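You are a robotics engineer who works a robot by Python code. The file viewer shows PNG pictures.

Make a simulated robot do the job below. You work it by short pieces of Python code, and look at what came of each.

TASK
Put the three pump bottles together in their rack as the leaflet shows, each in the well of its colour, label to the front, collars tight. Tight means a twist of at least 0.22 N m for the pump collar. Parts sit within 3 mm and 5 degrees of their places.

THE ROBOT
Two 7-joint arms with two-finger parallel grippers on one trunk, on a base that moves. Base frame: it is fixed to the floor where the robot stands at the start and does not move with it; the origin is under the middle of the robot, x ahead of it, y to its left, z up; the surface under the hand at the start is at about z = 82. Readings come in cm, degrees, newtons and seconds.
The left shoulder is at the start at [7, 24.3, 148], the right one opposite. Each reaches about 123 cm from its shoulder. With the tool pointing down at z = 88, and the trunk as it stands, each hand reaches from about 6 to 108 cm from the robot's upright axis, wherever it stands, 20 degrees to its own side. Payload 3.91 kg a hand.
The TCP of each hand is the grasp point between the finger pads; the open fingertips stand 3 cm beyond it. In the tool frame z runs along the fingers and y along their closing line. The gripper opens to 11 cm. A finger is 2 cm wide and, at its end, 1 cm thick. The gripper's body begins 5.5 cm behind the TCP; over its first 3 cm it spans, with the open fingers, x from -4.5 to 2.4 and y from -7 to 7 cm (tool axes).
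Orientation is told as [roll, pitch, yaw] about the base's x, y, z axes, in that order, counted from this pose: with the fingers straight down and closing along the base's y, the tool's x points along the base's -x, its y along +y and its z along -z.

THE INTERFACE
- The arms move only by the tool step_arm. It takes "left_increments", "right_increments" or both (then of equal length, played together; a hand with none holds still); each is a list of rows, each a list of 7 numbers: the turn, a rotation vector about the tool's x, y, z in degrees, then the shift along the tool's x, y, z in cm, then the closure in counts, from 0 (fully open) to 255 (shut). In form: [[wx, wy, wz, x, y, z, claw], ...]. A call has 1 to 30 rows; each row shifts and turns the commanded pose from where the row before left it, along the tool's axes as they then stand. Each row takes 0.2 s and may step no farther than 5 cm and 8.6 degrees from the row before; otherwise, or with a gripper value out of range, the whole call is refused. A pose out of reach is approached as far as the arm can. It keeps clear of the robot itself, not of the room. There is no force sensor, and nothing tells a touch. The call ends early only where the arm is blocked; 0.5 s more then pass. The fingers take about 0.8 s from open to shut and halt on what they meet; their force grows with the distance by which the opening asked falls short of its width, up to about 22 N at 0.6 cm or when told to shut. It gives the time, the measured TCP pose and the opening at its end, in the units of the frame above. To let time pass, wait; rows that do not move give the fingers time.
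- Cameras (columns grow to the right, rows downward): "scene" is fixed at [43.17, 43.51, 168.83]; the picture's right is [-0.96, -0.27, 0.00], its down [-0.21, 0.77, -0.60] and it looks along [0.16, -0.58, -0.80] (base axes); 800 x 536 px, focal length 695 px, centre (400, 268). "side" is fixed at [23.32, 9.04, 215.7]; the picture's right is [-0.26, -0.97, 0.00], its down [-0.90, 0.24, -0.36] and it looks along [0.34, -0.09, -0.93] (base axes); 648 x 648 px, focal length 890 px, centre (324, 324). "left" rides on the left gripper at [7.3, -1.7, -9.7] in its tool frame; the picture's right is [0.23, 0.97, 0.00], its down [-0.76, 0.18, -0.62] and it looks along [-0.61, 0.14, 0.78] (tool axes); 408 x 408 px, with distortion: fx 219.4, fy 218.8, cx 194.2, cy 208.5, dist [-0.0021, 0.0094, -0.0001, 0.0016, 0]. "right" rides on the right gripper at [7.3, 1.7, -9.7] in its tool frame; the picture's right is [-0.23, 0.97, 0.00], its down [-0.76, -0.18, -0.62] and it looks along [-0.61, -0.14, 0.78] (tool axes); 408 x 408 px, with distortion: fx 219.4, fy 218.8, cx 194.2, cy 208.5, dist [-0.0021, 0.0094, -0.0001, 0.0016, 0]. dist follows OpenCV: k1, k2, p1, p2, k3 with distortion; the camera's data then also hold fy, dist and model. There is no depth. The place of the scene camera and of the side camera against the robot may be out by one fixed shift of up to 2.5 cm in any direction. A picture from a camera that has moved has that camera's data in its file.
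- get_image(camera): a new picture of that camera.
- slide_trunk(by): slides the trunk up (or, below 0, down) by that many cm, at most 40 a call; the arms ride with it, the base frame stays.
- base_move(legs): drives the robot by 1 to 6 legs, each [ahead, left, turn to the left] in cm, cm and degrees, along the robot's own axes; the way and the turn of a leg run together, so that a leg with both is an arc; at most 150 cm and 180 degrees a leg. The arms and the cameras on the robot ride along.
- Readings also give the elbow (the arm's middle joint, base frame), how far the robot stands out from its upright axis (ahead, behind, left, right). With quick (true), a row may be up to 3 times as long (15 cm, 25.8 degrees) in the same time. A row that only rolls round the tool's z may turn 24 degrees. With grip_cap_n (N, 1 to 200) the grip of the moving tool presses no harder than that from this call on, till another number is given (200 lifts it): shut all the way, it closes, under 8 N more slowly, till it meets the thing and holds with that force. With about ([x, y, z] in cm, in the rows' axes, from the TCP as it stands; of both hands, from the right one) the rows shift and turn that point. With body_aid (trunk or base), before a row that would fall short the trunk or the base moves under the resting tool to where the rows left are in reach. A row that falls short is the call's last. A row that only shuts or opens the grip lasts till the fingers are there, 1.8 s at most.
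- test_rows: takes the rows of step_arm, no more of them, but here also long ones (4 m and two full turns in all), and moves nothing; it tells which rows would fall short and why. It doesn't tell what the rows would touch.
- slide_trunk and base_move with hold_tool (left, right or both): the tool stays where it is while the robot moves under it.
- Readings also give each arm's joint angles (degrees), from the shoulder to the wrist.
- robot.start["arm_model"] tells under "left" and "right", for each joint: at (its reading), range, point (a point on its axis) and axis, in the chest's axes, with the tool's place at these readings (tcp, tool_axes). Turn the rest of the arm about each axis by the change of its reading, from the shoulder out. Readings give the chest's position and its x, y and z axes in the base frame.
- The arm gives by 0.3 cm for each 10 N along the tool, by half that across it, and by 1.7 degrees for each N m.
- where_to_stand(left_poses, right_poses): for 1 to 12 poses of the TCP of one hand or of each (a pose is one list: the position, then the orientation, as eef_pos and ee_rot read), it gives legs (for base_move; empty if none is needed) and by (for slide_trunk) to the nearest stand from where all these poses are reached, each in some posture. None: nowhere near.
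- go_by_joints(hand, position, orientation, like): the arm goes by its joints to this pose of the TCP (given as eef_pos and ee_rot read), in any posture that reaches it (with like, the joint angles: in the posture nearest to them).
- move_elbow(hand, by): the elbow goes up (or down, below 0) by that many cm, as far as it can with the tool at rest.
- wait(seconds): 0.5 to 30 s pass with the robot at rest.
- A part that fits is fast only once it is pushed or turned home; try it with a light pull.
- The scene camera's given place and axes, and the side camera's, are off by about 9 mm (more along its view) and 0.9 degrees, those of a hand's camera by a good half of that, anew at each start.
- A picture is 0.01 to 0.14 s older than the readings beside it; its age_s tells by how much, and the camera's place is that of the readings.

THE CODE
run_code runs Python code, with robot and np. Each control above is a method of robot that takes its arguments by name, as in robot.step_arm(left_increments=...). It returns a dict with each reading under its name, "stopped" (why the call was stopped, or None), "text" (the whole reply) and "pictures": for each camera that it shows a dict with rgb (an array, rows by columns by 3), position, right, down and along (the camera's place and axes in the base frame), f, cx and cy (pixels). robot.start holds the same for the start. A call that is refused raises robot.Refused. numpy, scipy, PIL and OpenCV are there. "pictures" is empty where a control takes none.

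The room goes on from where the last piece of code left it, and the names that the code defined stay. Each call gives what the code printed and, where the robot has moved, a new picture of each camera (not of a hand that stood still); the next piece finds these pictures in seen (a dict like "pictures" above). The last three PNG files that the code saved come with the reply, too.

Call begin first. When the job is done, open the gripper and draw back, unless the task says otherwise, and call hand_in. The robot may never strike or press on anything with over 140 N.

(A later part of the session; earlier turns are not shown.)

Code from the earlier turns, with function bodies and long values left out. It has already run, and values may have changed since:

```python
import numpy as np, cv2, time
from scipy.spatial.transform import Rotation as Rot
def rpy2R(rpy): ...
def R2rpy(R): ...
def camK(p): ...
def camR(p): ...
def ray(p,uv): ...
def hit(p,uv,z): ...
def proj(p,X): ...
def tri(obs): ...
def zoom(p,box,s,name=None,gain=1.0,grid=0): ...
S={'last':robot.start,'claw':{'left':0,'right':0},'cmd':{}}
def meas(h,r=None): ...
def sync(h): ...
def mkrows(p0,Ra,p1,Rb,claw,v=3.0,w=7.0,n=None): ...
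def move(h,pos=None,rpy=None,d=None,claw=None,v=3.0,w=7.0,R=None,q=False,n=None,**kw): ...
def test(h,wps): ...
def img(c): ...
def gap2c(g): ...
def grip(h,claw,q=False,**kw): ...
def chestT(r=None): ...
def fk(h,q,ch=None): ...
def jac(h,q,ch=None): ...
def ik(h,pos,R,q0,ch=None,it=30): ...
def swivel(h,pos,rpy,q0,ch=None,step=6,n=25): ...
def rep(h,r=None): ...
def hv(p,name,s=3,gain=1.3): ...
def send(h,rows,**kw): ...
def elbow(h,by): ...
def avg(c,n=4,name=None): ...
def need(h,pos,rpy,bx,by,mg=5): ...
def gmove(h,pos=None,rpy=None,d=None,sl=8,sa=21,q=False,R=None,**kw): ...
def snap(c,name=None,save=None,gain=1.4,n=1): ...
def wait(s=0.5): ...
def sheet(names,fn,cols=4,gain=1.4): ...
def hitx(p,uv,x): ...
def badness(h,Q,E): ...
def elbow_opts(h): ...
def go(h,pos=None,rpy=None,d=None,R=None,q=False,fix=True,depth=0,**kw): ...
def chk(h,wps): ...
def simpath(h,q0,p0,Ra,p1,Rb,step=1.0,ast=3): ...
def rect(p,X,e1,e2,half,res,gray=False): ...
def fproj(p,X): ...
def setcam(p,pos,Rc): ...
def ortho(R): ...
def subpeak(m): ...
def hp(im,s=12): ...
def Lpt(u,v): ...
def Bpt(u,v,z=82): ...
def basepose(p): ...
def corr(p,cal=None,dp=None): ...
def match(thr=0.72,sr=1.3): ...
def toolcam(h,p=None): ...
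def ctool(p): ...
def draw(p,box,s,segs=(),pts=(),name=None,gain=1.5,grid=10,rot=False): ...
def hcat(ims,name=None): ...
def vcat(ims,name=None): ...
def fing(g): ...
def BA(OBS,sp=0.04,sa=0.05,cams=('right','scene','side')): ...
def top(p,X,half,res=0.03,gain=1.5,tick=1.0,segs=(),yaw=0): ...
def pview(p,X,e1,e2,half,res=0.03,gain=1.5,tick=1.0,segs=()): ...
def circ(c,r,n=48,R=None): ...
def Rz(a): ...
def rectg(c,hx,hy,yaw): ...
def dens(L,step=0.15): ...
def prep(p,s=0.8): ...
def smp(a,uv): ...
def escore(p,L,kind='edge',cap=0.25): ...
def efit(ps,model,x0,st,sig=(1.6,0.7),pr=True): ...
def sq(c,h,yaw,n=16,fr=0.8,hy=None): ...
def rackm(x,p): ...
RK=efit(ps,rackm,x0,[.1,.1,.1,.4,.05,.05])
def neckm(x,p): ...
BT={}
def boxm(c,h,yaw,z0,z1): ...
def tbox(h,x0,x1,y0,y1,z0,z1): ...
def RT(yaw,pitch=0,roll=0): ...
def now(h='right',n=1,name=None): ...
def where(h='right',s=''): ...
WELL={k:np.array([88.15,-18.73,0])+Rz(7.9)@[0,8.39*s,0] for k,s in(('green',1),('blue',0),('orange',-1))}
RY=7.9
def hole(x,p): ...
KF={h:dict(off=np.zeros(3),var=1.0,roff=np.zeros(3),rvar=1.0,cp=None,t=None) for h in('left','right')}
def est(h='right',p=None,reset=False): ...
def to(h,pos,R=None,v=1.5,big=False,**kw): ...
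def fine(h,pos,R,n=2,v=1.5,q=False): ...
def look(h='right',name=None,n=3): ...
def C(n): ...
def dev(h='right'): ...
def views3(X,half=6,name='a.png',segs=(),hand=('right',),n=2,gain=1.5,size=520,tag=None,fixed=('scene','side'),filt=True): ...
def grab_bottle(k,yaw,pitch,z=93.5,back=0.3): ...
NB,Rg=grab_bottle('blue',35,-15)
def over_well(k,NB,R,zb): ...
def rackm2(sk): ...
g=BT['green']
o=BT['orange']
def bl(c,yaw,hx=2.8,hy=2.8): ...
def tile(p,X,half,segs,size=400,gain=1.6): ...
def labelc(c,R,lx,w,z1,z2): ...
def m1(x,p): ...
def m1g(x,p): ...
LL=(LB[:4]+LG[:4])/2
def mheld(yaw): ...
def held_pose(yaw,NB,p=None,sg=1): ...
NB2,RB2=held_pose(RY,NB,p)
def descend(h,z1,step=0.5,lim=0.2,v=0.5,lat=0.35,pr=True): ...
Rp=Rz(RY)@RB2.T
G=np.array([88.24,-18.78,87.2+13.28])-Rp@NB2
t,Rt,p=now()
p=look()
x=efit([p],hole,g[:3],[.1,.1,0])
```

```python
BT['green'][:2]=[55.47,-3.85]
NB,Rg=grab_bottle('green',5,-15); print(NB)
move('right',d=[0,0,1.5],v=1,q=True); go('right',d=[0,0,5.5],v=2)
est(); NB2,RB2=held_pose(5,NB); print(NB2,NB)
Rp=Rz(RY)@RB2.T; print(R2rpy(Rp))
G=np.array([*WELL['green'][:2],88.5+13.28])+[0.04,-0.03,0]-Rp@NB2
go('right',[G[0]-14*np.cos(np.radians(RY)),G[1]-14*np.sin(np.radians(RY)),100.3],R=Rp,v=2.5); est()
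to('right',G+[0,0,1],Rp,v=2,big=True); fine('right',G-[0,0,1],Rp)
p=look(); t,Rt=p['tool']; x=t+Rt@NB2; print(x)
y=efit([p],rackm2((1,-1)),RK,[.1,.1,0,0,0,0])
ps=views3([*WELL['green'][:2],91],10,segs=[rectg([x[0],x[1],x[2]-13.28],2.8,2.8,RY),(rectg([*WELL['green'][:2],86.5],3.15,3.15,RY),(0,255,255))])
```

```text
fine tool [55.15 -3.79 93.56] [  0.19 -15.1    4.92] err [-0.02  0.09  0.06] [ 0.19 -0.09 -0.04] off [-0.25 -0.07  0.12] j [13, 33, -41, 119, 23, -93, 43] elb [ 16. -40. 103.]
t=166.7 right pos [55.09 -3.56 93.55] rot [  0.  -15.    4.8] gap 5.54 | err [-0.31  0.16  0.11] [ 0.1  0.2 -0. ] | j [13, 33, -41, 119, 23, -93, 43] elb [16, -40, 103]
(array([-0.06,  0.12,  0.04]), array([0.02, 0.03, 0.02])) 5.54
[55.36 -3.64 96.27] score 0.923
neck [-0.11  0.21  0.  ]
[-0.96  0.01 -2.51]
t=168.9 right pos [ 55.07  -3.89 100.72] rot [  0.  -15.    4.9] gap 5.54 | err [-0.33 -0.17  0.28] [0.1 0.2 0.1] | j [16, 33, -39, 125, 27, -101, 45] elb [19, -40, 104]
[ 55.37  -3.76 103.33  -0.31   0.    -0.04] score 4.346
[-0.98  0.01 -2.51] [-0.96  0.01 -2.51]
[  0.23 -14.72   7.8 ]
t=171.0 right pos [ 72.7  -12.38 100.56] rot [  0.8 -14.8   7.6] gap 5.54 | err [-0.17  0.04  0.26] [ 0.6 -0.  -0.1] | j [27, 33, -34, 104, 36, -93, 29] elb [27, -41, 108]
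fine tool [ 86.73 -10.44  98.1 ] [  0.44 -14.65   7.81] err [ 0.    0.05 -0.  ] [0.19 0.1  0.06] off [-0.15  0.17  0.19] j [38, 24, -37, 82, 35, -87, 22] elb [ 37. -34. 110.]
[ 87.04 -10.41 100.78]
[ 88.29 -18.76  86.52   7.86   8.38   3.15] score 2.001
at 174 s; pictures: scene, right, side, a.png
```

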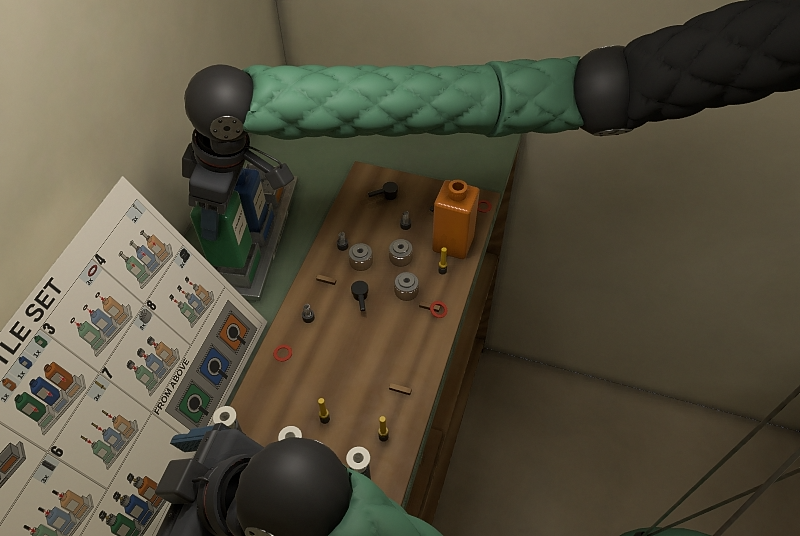

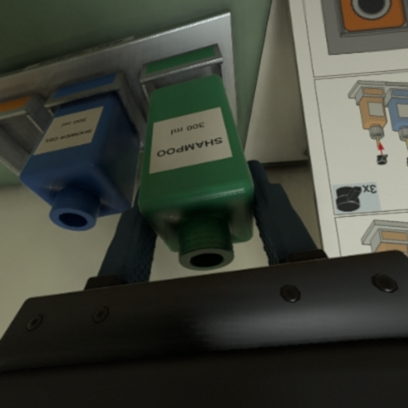

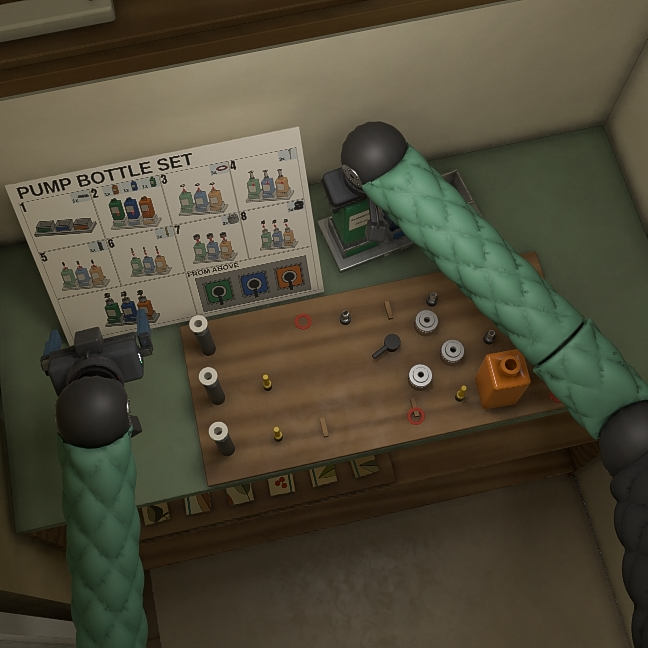

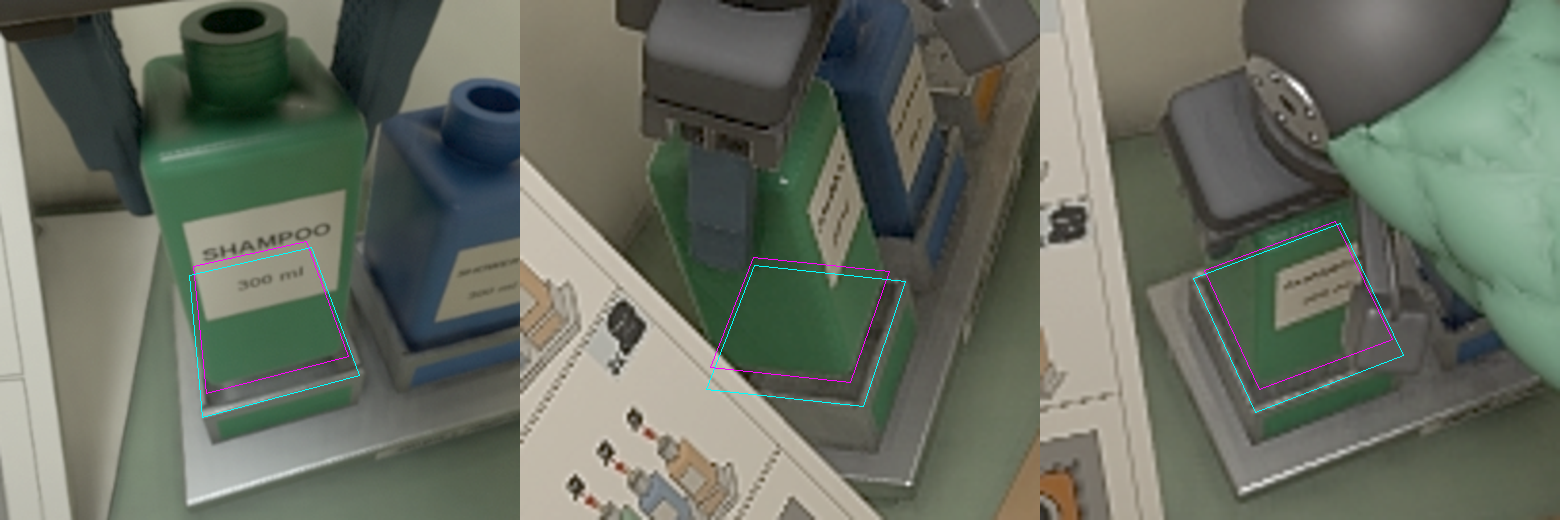

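```python
zf=96.7-(Rp@NB2)[2]
descend('right',zf-0.35,step=0.6,lim=0.25)
t,Rt,p=now(); print('neck',t+Rt@NB2)
move('right',d=[0,0,0.25],q=True); grip('right',gap2c(6.6)); move('right',d=[0,0,8],v=1.5)
est(reset=True); p=look('right','green_in'); print(efit([p],hole,[*WELL['green'][:2],96.7],[.1,.1,0]))
go('right',[74,-18,102],[0,-5,10],claw=gap2c(8))
chk('right',[([68,-24.7,98],[0,0,87]),([55.8,-14,94],[0,0,87]),([55.8,-24.7,93],[0,0,87]),([55.8,-24.7,97.5],[0,0,87]),([70,-27,98],[0,0,87])])
for z in(93,97.5): print(z,need('right',[55.8,-24.7,z],[0,0,87],-3.9,10.7,7),need('right',[55.8,-24.7,z],[0,0,87],-3.9,10.7,4))
```

```text
z 97.50 true 97.50 dev [-0.02 -0.13 -0.01] [0.1 0.1 0. ] 5.54
  z 96.90 true 96.86 dev [-0.14 -0.08 -0.04] [ 0.   0.  -0.1] 5.54
  z 96.30 true 96.27 dev [-0.12 -0.08 -0.03] [ 0.1 -0.7  0.2] 5.54
  z 95.70 true 95.69 dev [-0.11 -0.09 -0.02] [ 0.1 -0.6  0.2] 5.54
  z 95.10 true 94.94 dev [-0.   -0.1  -0.17] [-0.1 -0.5  0.1] 5.54
  z 94.50 true 94.53 dev [-0.06 -0.05  0.02] [-0.1 -0.6  0.1] 5.54
  z 93.90 true 93.98 dev [-0.03 -0.07  0.07] [-0.1 -0.6  0.2] 5.54
  z 93.68 true 93.98 dev [-0.05 -0.07  0.3 ] [-0.1 -0.7  0.2] 5.54
neck [ 86.97 -10.51  96.65]
t=180.9 right pos [ 86.53 -10.52  93.71] rot [  0.5 -14.6   7.9] gap 6.67 | err [-0.35  0.09 -0.03] [0.3 0.2 0. ] | j [37, 24, -38, 79, 34, -83, 20] elb [36, -33, 110]
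t=182.7 right pos [ 86.6  -10.72 101.91] rot [  0.6 -14.5   7.9] gap 6.67 | err [-0.28 -0.11  0.17] [0.4 0.3 0.1] | j [39, 25, -36, 84, 36, -90, 22] elb [37, -34, 111]
[ 87.04 -10.42  96.7 ] score 0.862
[ 87.04 -10.42  96.7 ]
t=184.2 right pos [ 73.59 -18.11 102.23] rot [ 0.2 -5.5  9.9] gap 7.94 | err [-0.41 -0.11  0.23] [ 0.3 -0.5 -0.1] | j [31, 36, -33, 100, 44, -100, 23] elb [29, -43, 111]
[68, -24.7, 98] [0, 0, 87] j [ 32.  50. -45. 102.  56. -91. -49.] elb [ 25. -53. 118.] bad 18.3
[55.8, -14, 94] [0, 0, 87] j [ 24.  48. -50. 116.  48. -92. -35.] elb [ 21. -52. 114.] bad 18.3
[55.8, -24.7, 93] [0, 0, 87] j [ 21.  57. -46. 114.  53. -84. -42.] elb [ 17. -58. 119.] bad 27.2
[55.8, -24.7, 97.5] [0, 0, 87] j [ 23.  59. -45. 117.  56. -87. -41.] elb [ 17. -58. 121.] bad 28.9
[70, -27, 98] [0, 0, 87] j [ 34.  50. -45.  99.  57. -90. -52.] elb [ 25. -53. 119.] bad 27.8
93 -41 -35
97.5 -47 -45
at 184 s; pictures: scene, right, side
```

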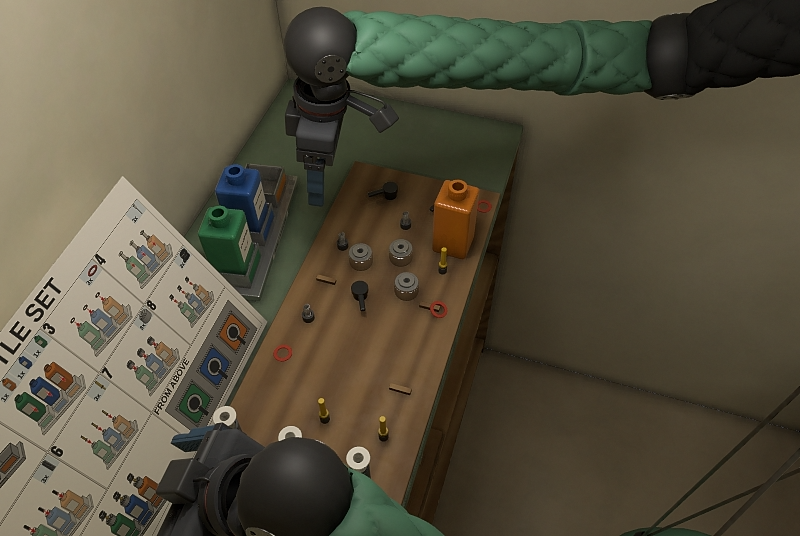

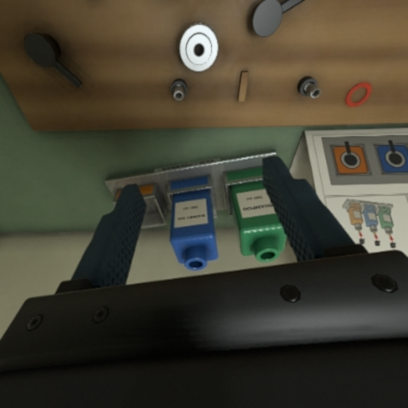

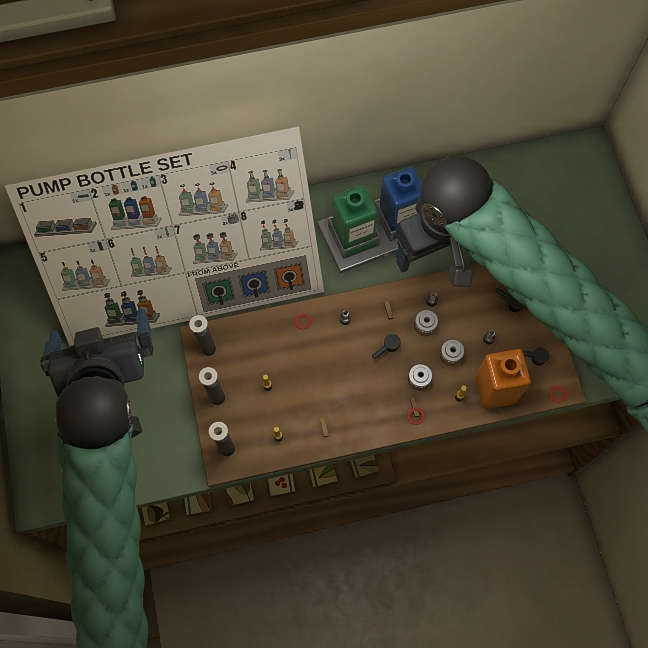

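```python
go('right',[62,-24.5,102],[0,-22,-3])
go('right',[o[0]-.5,o[1],101],[0,-22,-3])
fine('right',[o[0]-.5,o[1],99.5],RT(-3,-22))
p=look(); x=efit([p],hole,[o[0],o[1],96.28],[.1,.1,0]); print(x-o[:3]); BT['orange'][:3]=x
hv(p,'b.png')
NB,Rg=grab_bottle('orange',-3,-22,back=0.5); print(NB)
move('right',d=[0,0,1.5],v=1,q=True); go('right',d=[0,0,5.5],v=2)
ps=views3([o[0],o[1],95],12)
```

```text
t=186.5 right pos [ 61.81 -24.55 101.91] rot [  0.2 -22.   -3. ] gap 7.94 | err [-0.19 -0.05 -0.09] [ 0.2 -0.   0.1] | j [5, 34, -11, 119, 27, -93, 27] elb [11, -43, 103]
t=188.1 right pos [ 55.31 -24.81 100.97] rot [  0.3 -22.1  -3. ] gap 7.94 | err [-0.01 -0.07 -0.03] [ 0.3 -0.1  0.1] | j [-4, 32, -5, 126, 25, -93, 25] elb [4, -42, 102]
fine tool [ 55.28 -24.72  99.52] [ -0.04 -22.02  -2.92] err [-0.04  0.02  0.02] [-0.03 -0.02  0.07] off [-0.09 -0.06  0.07] j [-5, 32, -6, 125, 24, -92, 25] elb [  3. -41. 102.]
[ 55.57 -24.77  96.28] score 0.898
[-0.25 -0.03  0.14]
fine tool [ 55.08 -24.72  93.52] [ -0.01 -22.02  -3.28] err [0.01 0.02 0.02] [-0.01 -0.02 -0.28] off [-0.29 -0.09  0.07] j [-7, 30, -8, 120, 21, -85, 24] elb [  1. -40. 101.]
t=192.5 right pos [ 55.02 -24.7   93.66] rot [  0.1 -21.5  -3.4] gap 5.56 | err [-0.35 -0.07  0.21] [ 0.6  0.2 -0.1] | j [-7, 30, -8, 120, 21, -86, 24] elb [2, -40, 101]
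(array([-0.03, -0.  ,  0.09]), array([ 0.2 ,  0.33, -0.16])) 5.56
[ 55.96 -24.82  96.28] score 0.884
neck [ 0.39 -0.05  0.  ]
[-1.83 -0.04 -2.14]
t=194.7 right pos [ 55.   -24.72 100.55] rot [  0.1 -21.5  -3.4] gap 5.56 | err [-0.37 -0.09  0.1 ] [ 0.6  0.2 -0.1] | j [-4, 32, -6, 126, 24, -94, 25] elb [4, -42, 102]
at 195 s; pictures: scene, right, side, b.png, a.png
```

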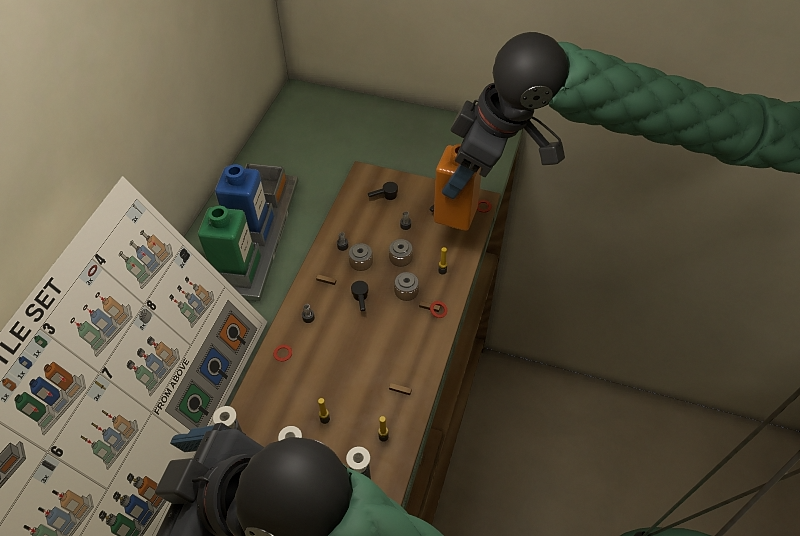

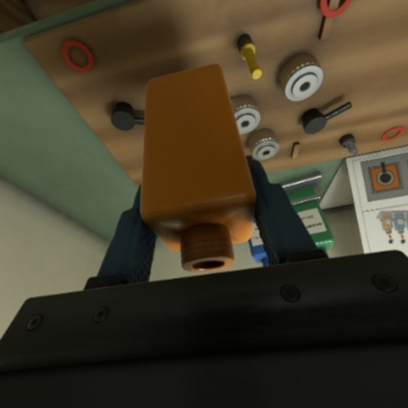

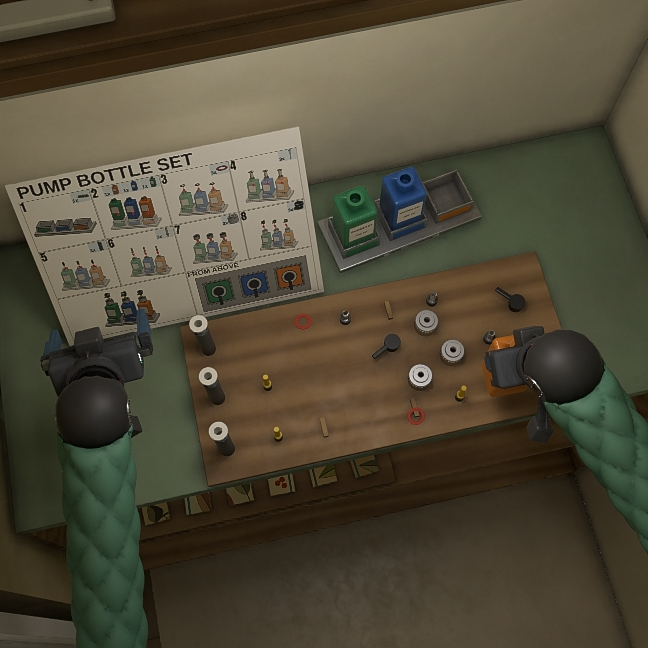

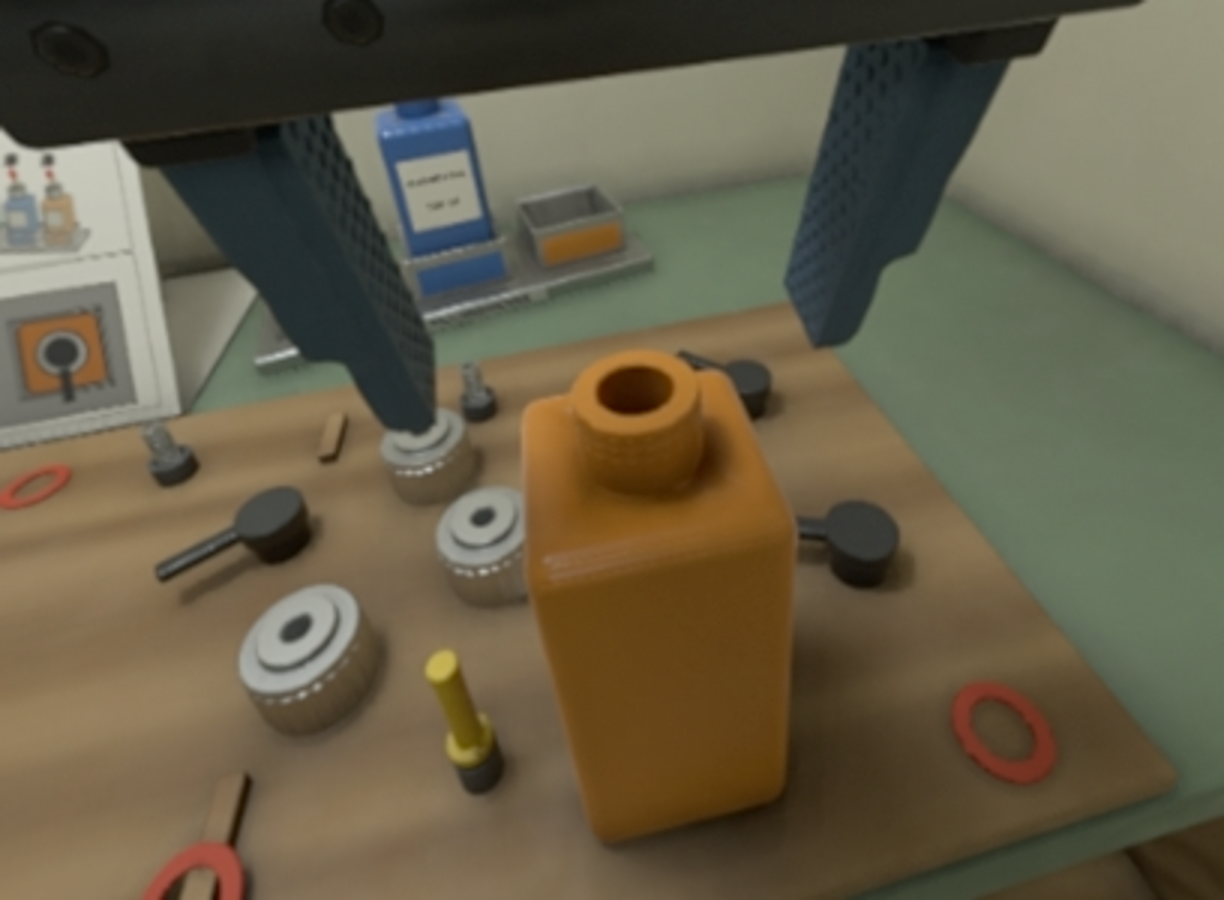

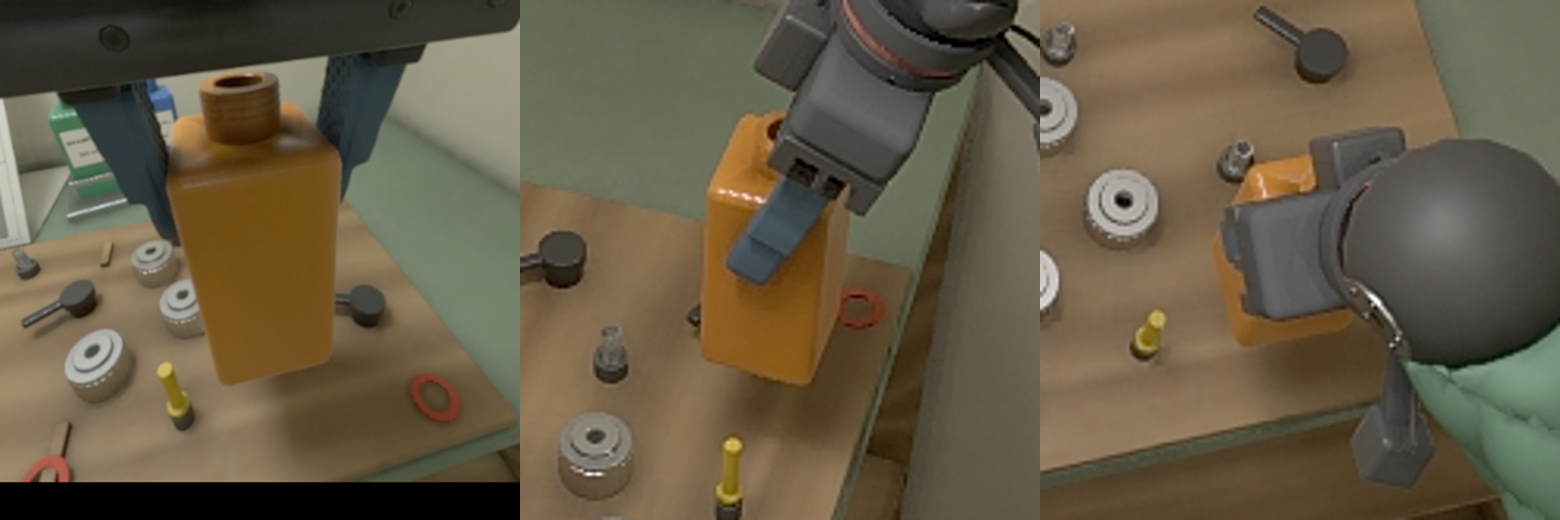

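```python
Rp=Rz(48)@Rg
go('right',[62,-12,100.5],R=Rz(20)@Rg,v=2.5)
go('right',[66,-0.5,100],R=Rp,v=2.5); est()
fine('right',[66,-0.5,94.6],Rp)
descend('right',93.1,step=0.3,lim=0.17)
t,Rt,p=now(); X=t+Rt@NB; print(X)
move('right',d=[0,0,0.12],q=True); grip('right',gap2c(8)); move('right',d=[0,0,7.5],v=2)
est(reset=True); p=look(); x=efit([p],hole,[X[0],X[1],96.28],[.2,.2,0],sig=(2.5,1.5,.7))
ps=views3([x[0],x[1],92],10,segs=[circ(x,.8)]+bl(x,45))
```

```text
t=196.3 right pos [ 61.79 -12.01 100.62] rot [  0.6 -22.1  16.3] gap 5.56 | err [-0.21 -0.01  0.12] [ 0.5 -0.3 -0.1] | j [8, 28, -20, 120, 27, -93, 15] elb [14, -37, 101]
t=197.9 right pos [ 65.44  -0.69 100.1 ] rot [  0.4 -21.8  44.5] gap 5.56 | err [-0.56 -0.19  0.1 ] [0.3 0.  0.1] | j [18, 24, -30, 112, 35, -91, -5] elb [22, -34, 101]
fine tool [66.   -0.45 94.58] [  0.06 -21.55  44.55] err [-0.    0.05 -0.02] [-0.13  0.   -0.  ] off [-0.35 -0.06  0.19] j [17, 24, -32, 108, 33, -86, -6] elb [ 21. -34. 101.]
  z 94.28 true 94.27 dev [ 0.1   0.1  -0.02] [ 0. -0. -0.] 5.56
  z 93.98 true 93.97 dev [-0.04  0.08 -0.02] [-0.1  0.1  0. ] 5.56
  z 93.68 true 93.59 dev [-0.04  0.02 -0.09] [ 0.   0.1 -0. ] 5.56
  z 93.38 true 93.50 dev [ 0.05 -0.04  0.11] [ 0.1 -0.2 -0.1] 5.56
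  z 93.10 true 93.50 dev [ 0.09 -0.07  0.4 ] [ 0.2 -0.2 -0. ] 5.56
[66.8   0.11 96.17]
t=203.1 right pos [65.99 -0.4  93.26] rot [  0.1 -21.6  44.5] gap 7.96 | err [-0.36 -0.    0.23] [0.5 0.  0. ] | j [16, 24, -32, 107, 32, -84, -7] elb [20, -34, 101]
t=204.4 right pos [ 65.82  -0.58 100.76] rot [  0.1 -21.5  44.5] gap 7.96 | err [-0.53 -0.18  0.23] [0.4 0.1 0. ] | j [19, 24, -30, 112, 35, -92, -5] elb [23, -34, 101]
[66.45 -0.06 96.28] score 0.818
at 204 s; pictures: scene, right, side, a.png
```

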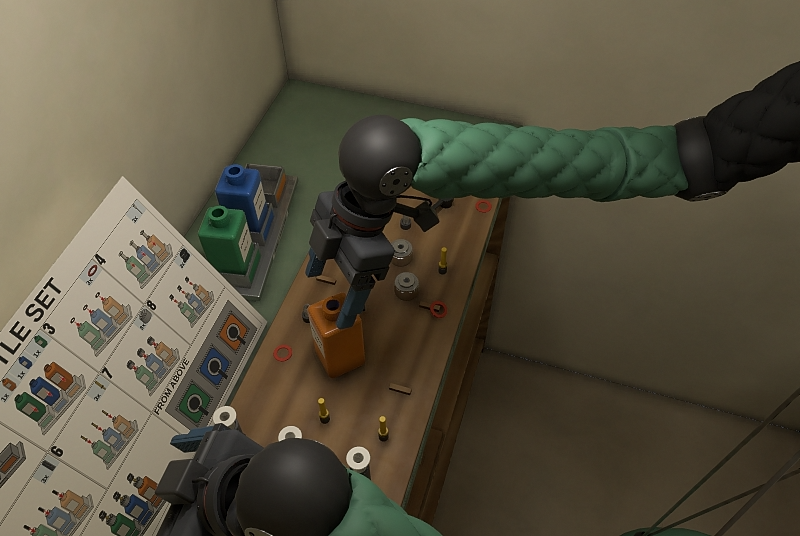

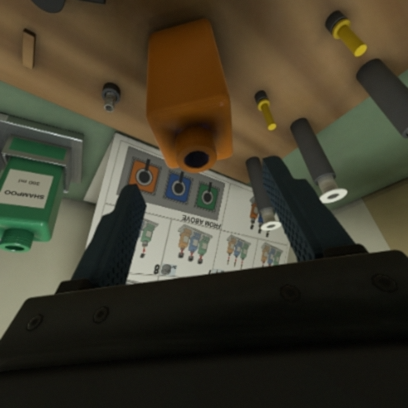

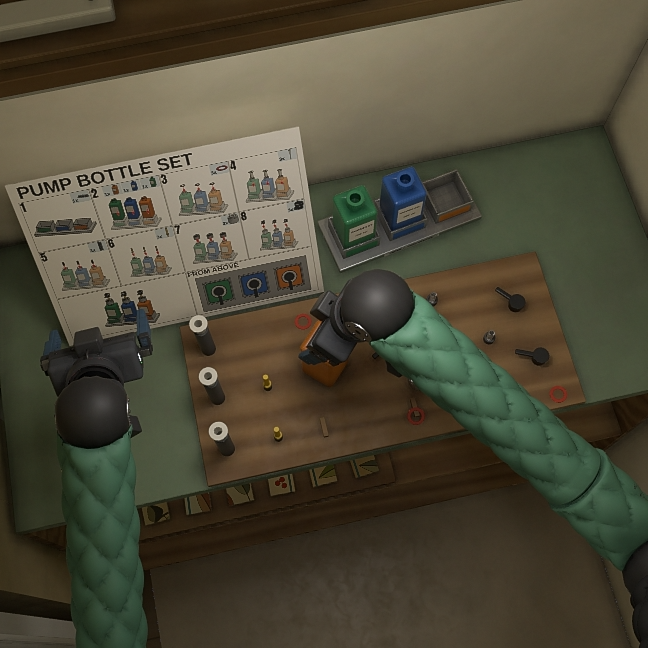

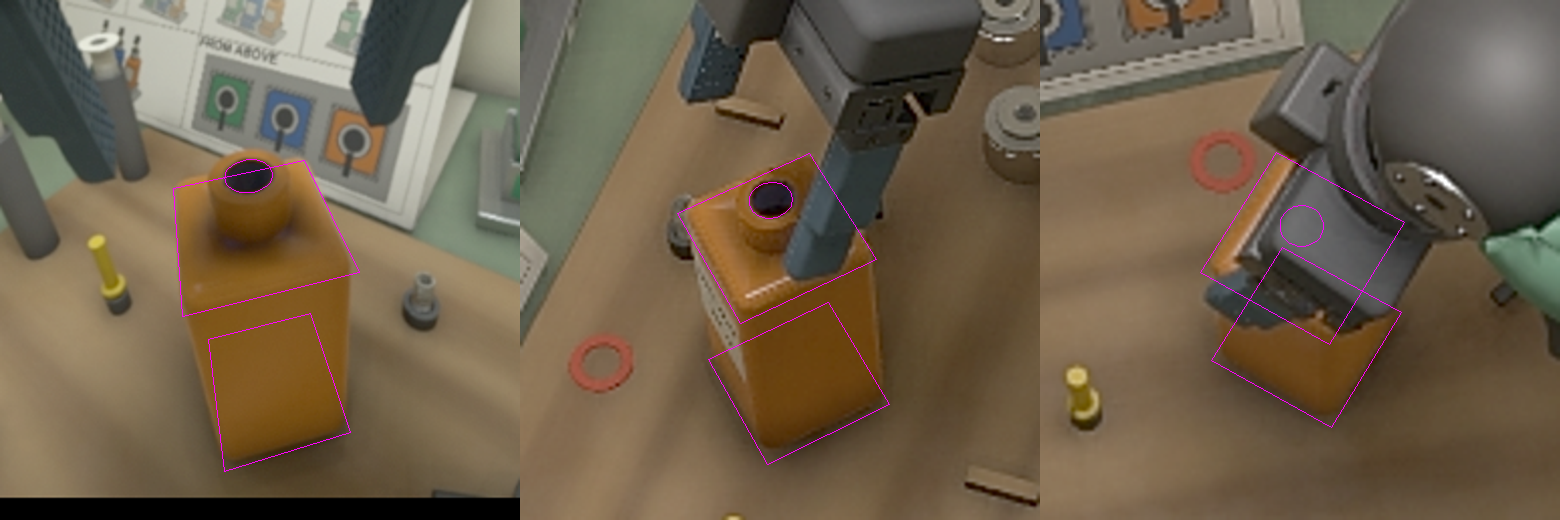

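```python
BT['orange'][:3]=x
go('right',[x[0],x[1],101],[0,-8,0]); go('right',[x[0],x[1],100],[0,0,-45.4])
fine('right',[x[0],x[1],99],RT(-45.4))
p=look(); x=efit([p],hole,x,[.1,.1,0]); BT['orange'][:3]=x
NB,Rg=grab_bottle('orange',-45.4,0,back=0); print(NB)
move('right',d=[0,0,1.5],v=1,q=True); go('right',d=[0,0,5.5],v=2)
est(); t,Rt=est(); x=t+Rt@NB
ps=views3(x-[0,0,5],10,segs=[circ(x,.8)]+bl(x,44.6))
```

```text
t=207.2 right pos [ 66.25  -0.2  101.25] rot [ 0.4 -8.   0.1] gap 7.96 | err [-0.2  -0.14  0.25] [0.4 0.  0.2] | j [26, 23, -37, 109, 30, -107, 43] elb [28, -32, 104]
t=210.4 right pos [ 66.13  -0.25 100.13] rot [  0.3   0.1 -45.2] gap 7.96 | err [-0.32 -0.19  0.13] [ 0.3 -0.1  0.2] | j [34, 28, -48, 105, 44, -105, 96] elb [33, -37, 109]
fine tool [66.44 -0.01 99.01] [ -0.21   0.05 -45.55] err [-0.01  0.05  0.01] [-0.11  0.18 -0.15] off [-0.35 -0.07  0.24] j [34, 28, -48, 104, 44, -105, 96] elb [ 33. -36. 108.]
[66.39 -0.09 96.28] score 0.692
fine tool [66.37 -0.13 93.48] [  0.04   0.04 -45.26] err [-0.02 -0.03 -0.02] [0.06 0.   0.14] off [-0.38 -0.15  0.1 ] j [31, 28, -49, 100, 41, -100, 94] elb [ 31. -36. 107.]
t=214.4 right pos [66.51 -0.19 93.47] rot [  0.    0.3 -45.1] gap 5.56 | err [-0.24 -0.21  0.1 ] [0.7 0.  0.3] | j [31, 28, -49, 100, 41, -100, 94] elb [31, -36, 107]
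(array([ 0.05, -0.02, -0.04]), array([0.13, 0.22, 0.05])) 5.56
[66.4  -0.04 96.28] score 0.33
neck [0.01 0.05 0.  ]
[ 0.1   0.05 -2.84]
t=216.7 right pos [ 66.63  -0.36 100.49] rot [  0.    0.2 -45.1] gap 5.56 | err [-0.12 -0.38  0.12] [ 0.6 -0.1  0.3] | j [34, 28, -47, 105, 45, -106, 96] elb [33, -36, 109]
at 217 s; pictures: scene, right, side, a.png
```

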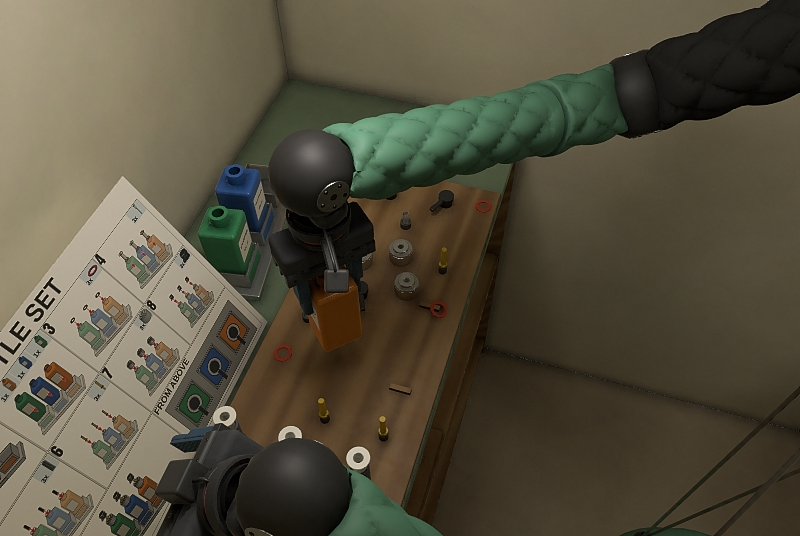

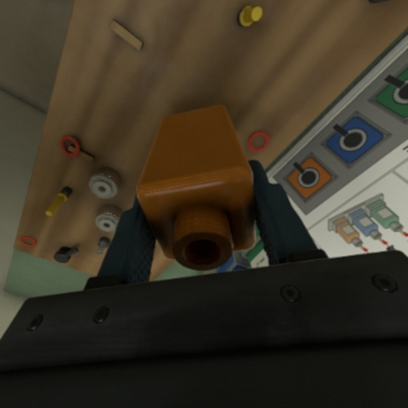

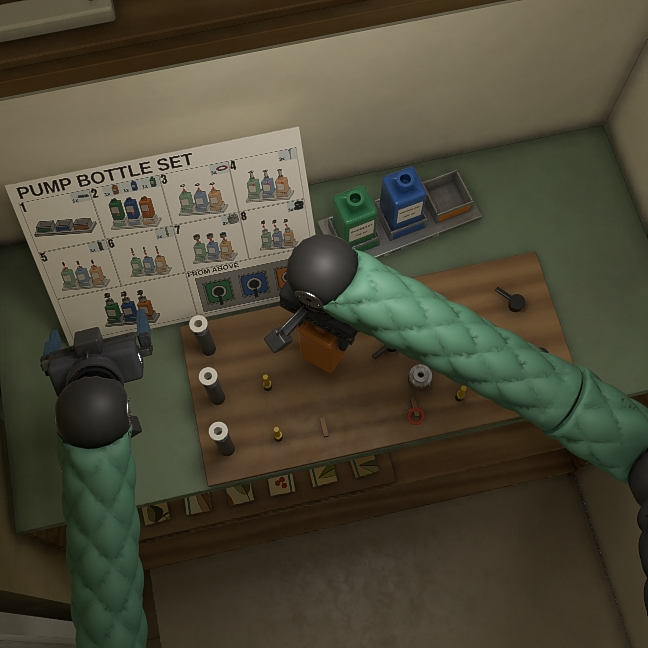

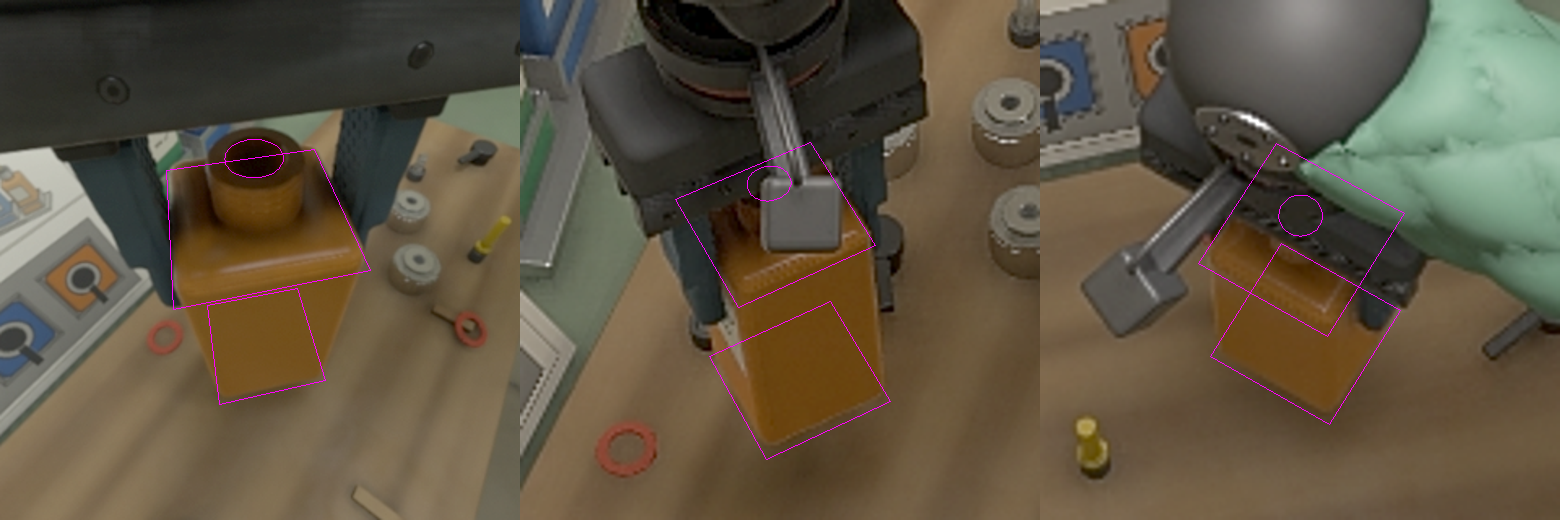

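```python
go('right',[75,-12,100],[0,0,0],v=2.5)
go('right',[76,-16,100],[0,0,50],v=2.5)
Rp=Rz(97.9+45.2)@Rg; print(R2rpy(Rp))
go('right',[78,-20,100],R=Rp,v=2.5)
G=np.array([*WELL['orange'][:2],87.5+13.28])-Rp@NB
go('right',[G[0]-10,G[1]-1.4,100],v=2.5); est()
to('right',G+[0,0,1],Rp,v=2,big=True); fine('right',G,Rp)
p=look(); t,Rt=p['tool']; x=t+Rt@NB; print(x)
ps=views3([*WELL['orange'][:2],89],8,segs=[rectg([x[0],x[1],x[2]-13.28],2.8,2.8,RY),(rectg([*WELL['orange'][:2],86.5],3.15,3.15,RY),(0,255,255))])
```

```text
t=218.5 right pos [ 74.76 -12.18 100.08] rot [0.4 0.  0.4] gap 5.55 | err [-0.24 -0.18  0.08] [0.4 0.  0.4] | j [42, 37, -52, 95, 54, -96, 43] elb [35, -44, 117]
t=221.6 right pos [ 75.93 -16.27 100.11] rot [ 0.2 -0.5 50.1] gap 5.55 | err [-0.07 -0.27  0.11] [ 0.5 -0.2  0.1] | j [39, 37, -45, 93, 51, -98, -13] elb [33, -44, 115]
[-0.02  0.26 97.91]
t=224.6 right pos [ 77.73 -20.18 100.14] rot [-0.1 -0.3 97.8] gap 5.55 | err [-0.27 -0.18  0.14] [ 0.6 -0.  -0.1] | j [37, 36, -38, 90, 48, -100, -67] elb [33, -43, 113]
t=226.6 right pos [ 79.14 -28.6  100.07] rot [-0.3 -0.3 98.1] gap 5.55 | err [-0.2  -0.25  0.07] [ 0.6 -0.2  0.2] | j [33, 34, -27, 86, 43, -102, -79] elb [31, -42, 111]
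fine tool [ 89.35 -26.93  97.91] [ 0.01  0.33 98.04] err [ 0.01  0.02 -0.03] [-0.07  0.02  0.13] off [-0.1  -0.04 -0.01] j [43, 27, -31, 66, 40, -96, -84] elb [ 39. -36. 115.]
[ 89.31 -27.02 100.75]
at 230 s; pictures: scene, right, side, a.png
```

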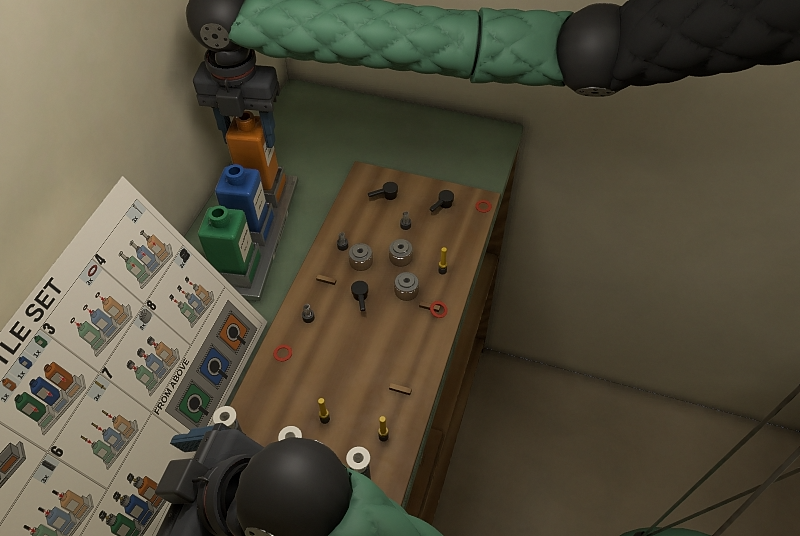

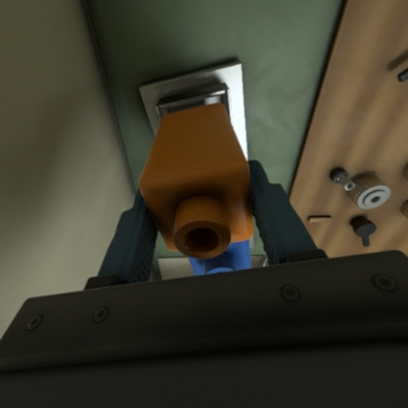

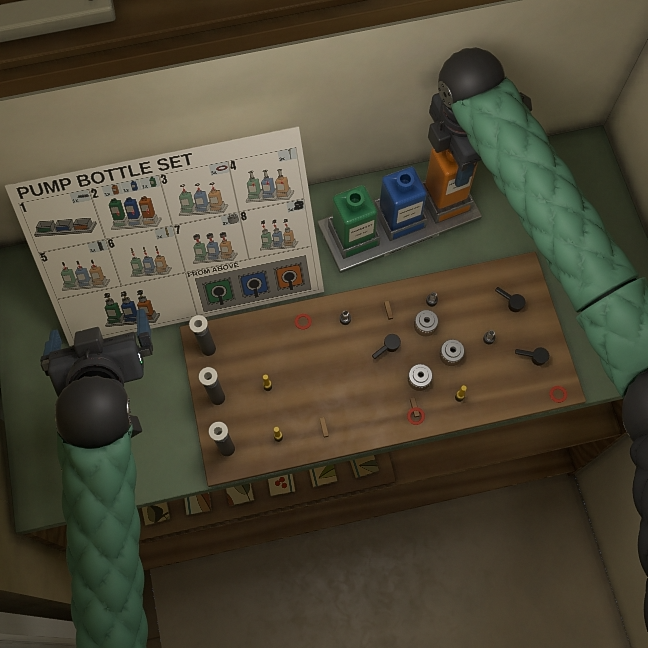

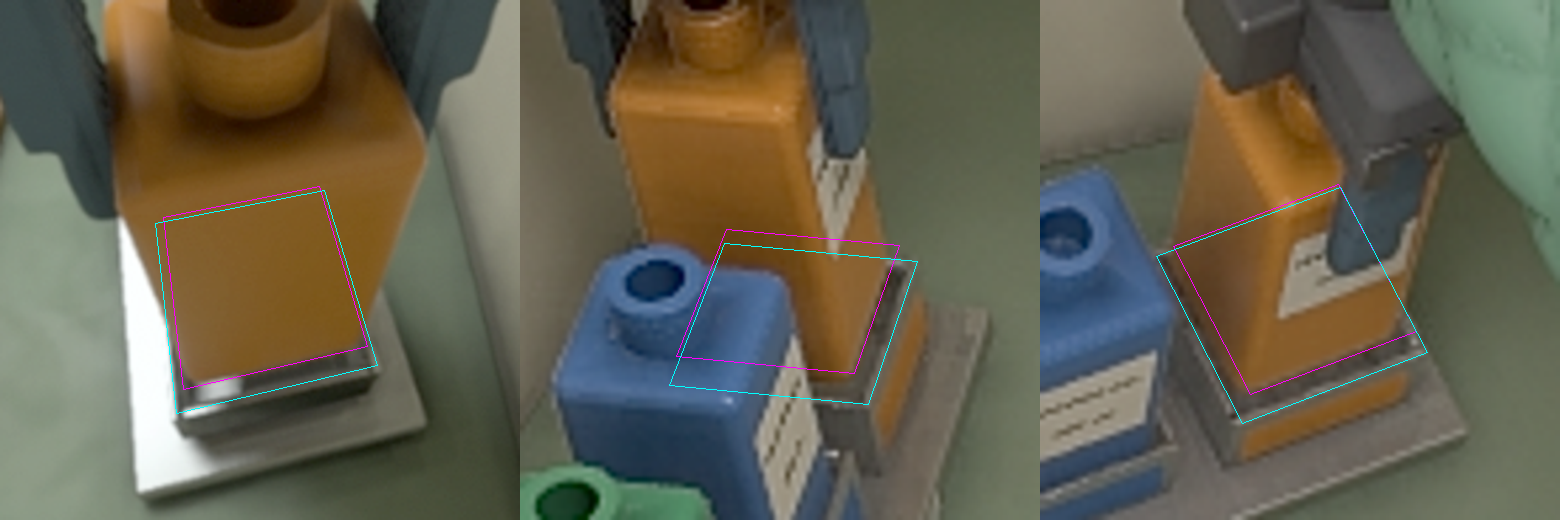

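```python
move('right',d=[0.02,-0.12,0],q=True); est()
zf=96.7-(Rp@NB)[2]
hitf=descend('right',zf-0.35,step=0.6,lim=0.25)
t,Rt,p=now(); X=t+Rt@NB; print('neck',X)
assert X[2]<96.95
move('right',d=[0,0,0.25],q=True); grip('right',gap2c(7.0)); move('right',d=[0,0,8],v=1.5)
est(reset=True); p=look('right','o_in0'); print(efit([p],hole,[*WELL['orange'][:2],96.7],[.1,.1,0]))
go('right',[87,-24,103],[0,0,50]); est(); look('right','o_in1')
go('right',[85,-20,103],[0,-5,0],claw=0); est(); look('right','o_in2')
ps=views3([88,-18.7,92],16)
```

```text
z 97.35 true 97.39 dev [-0.1   0.05  0.04] [ 0.   0.1 -0. ] 5.55
  z 96.75 true 96.83 dev [-0.09  0.13  0.08] [-0.   0.1  0. ] 5.55
  z 96.15 true 96.21 dev [-0.09  0.08  0.06] [-0.   0.1 -0.1] 5.55
  z 95.55 true 95.66 dev [-0.02  0.05  0.11] [-0.1  0.1 -0. ] 5.55
  z 94.95 true 95.15 dev [-0.04  0.07  0.19] [-0.1  0.1 -0.1] 5.55
  z 94.35 true 94.52 dev [-0.18  0.06  0.17] [-0.1  0.2 -0.1] 5.55
  z 93.75 true 94.53 dev [-0.19  0.03  0.78] [ 0.2  0.1 -0. ] 5.55
neck [ 89.16 -27.05  97.37]
Traceback (most recent call last):
  File "code50", line 6, in <module>
    assert X[2]<96.95
           ^^^^^^^^^^
AssertionError
at 236 s; pictures: scene, right, side
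```

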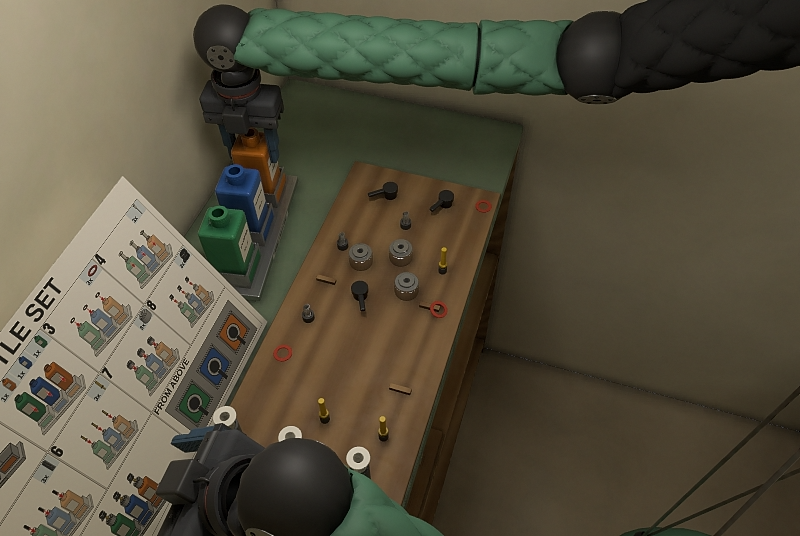

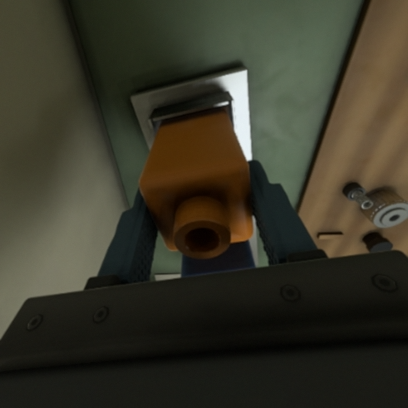

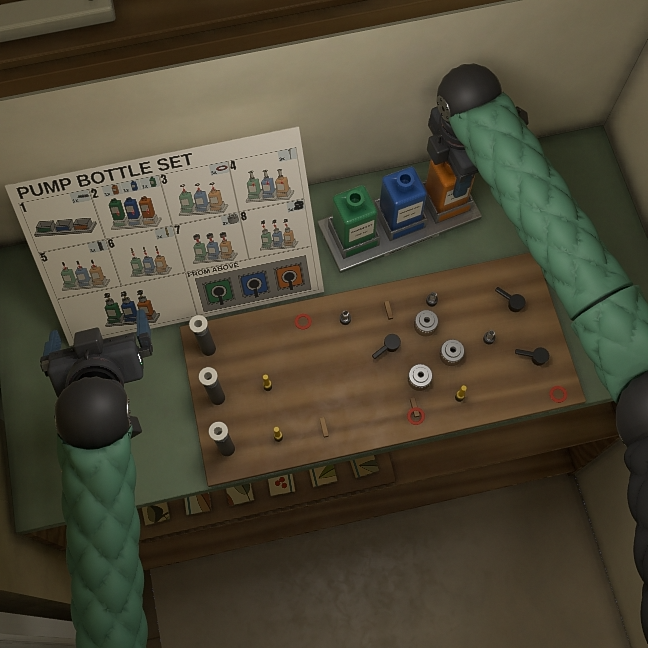

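```python
move('right',d=[0,0,0.6],q=True); print(dev())
t,Rt,p=now(); X=t+Rt@NB; print(X)
ps=views3([*WELL['orange'][:2],91],9,segs=[circ(X,.8),rectg([X[0],X[1],X[2]-2.4],2.8,2.8,RY),(rectg([*WELL['orange'][:2],86.5],3.15,3.15,RY),(0,255,255))]+[(L,(255,255,0)) for L in labelc(X,Rz(RY),*LL)],filt=False,n=4)
hcat([top(C(n),[*WELL['orange'][:2],83.4],4.5,0.03,yaw=RY,tick=0) for n in['c1','c2','c14','c15','side0']],'b.png')
```

```text
(array([-0.03,  0.07,  0.1 ]), array([0.18, 0.35, 0.07]))
[ 89.32 -26.94  97.31]
at 237 s; pictures: scene, side, a.png, b.png
```

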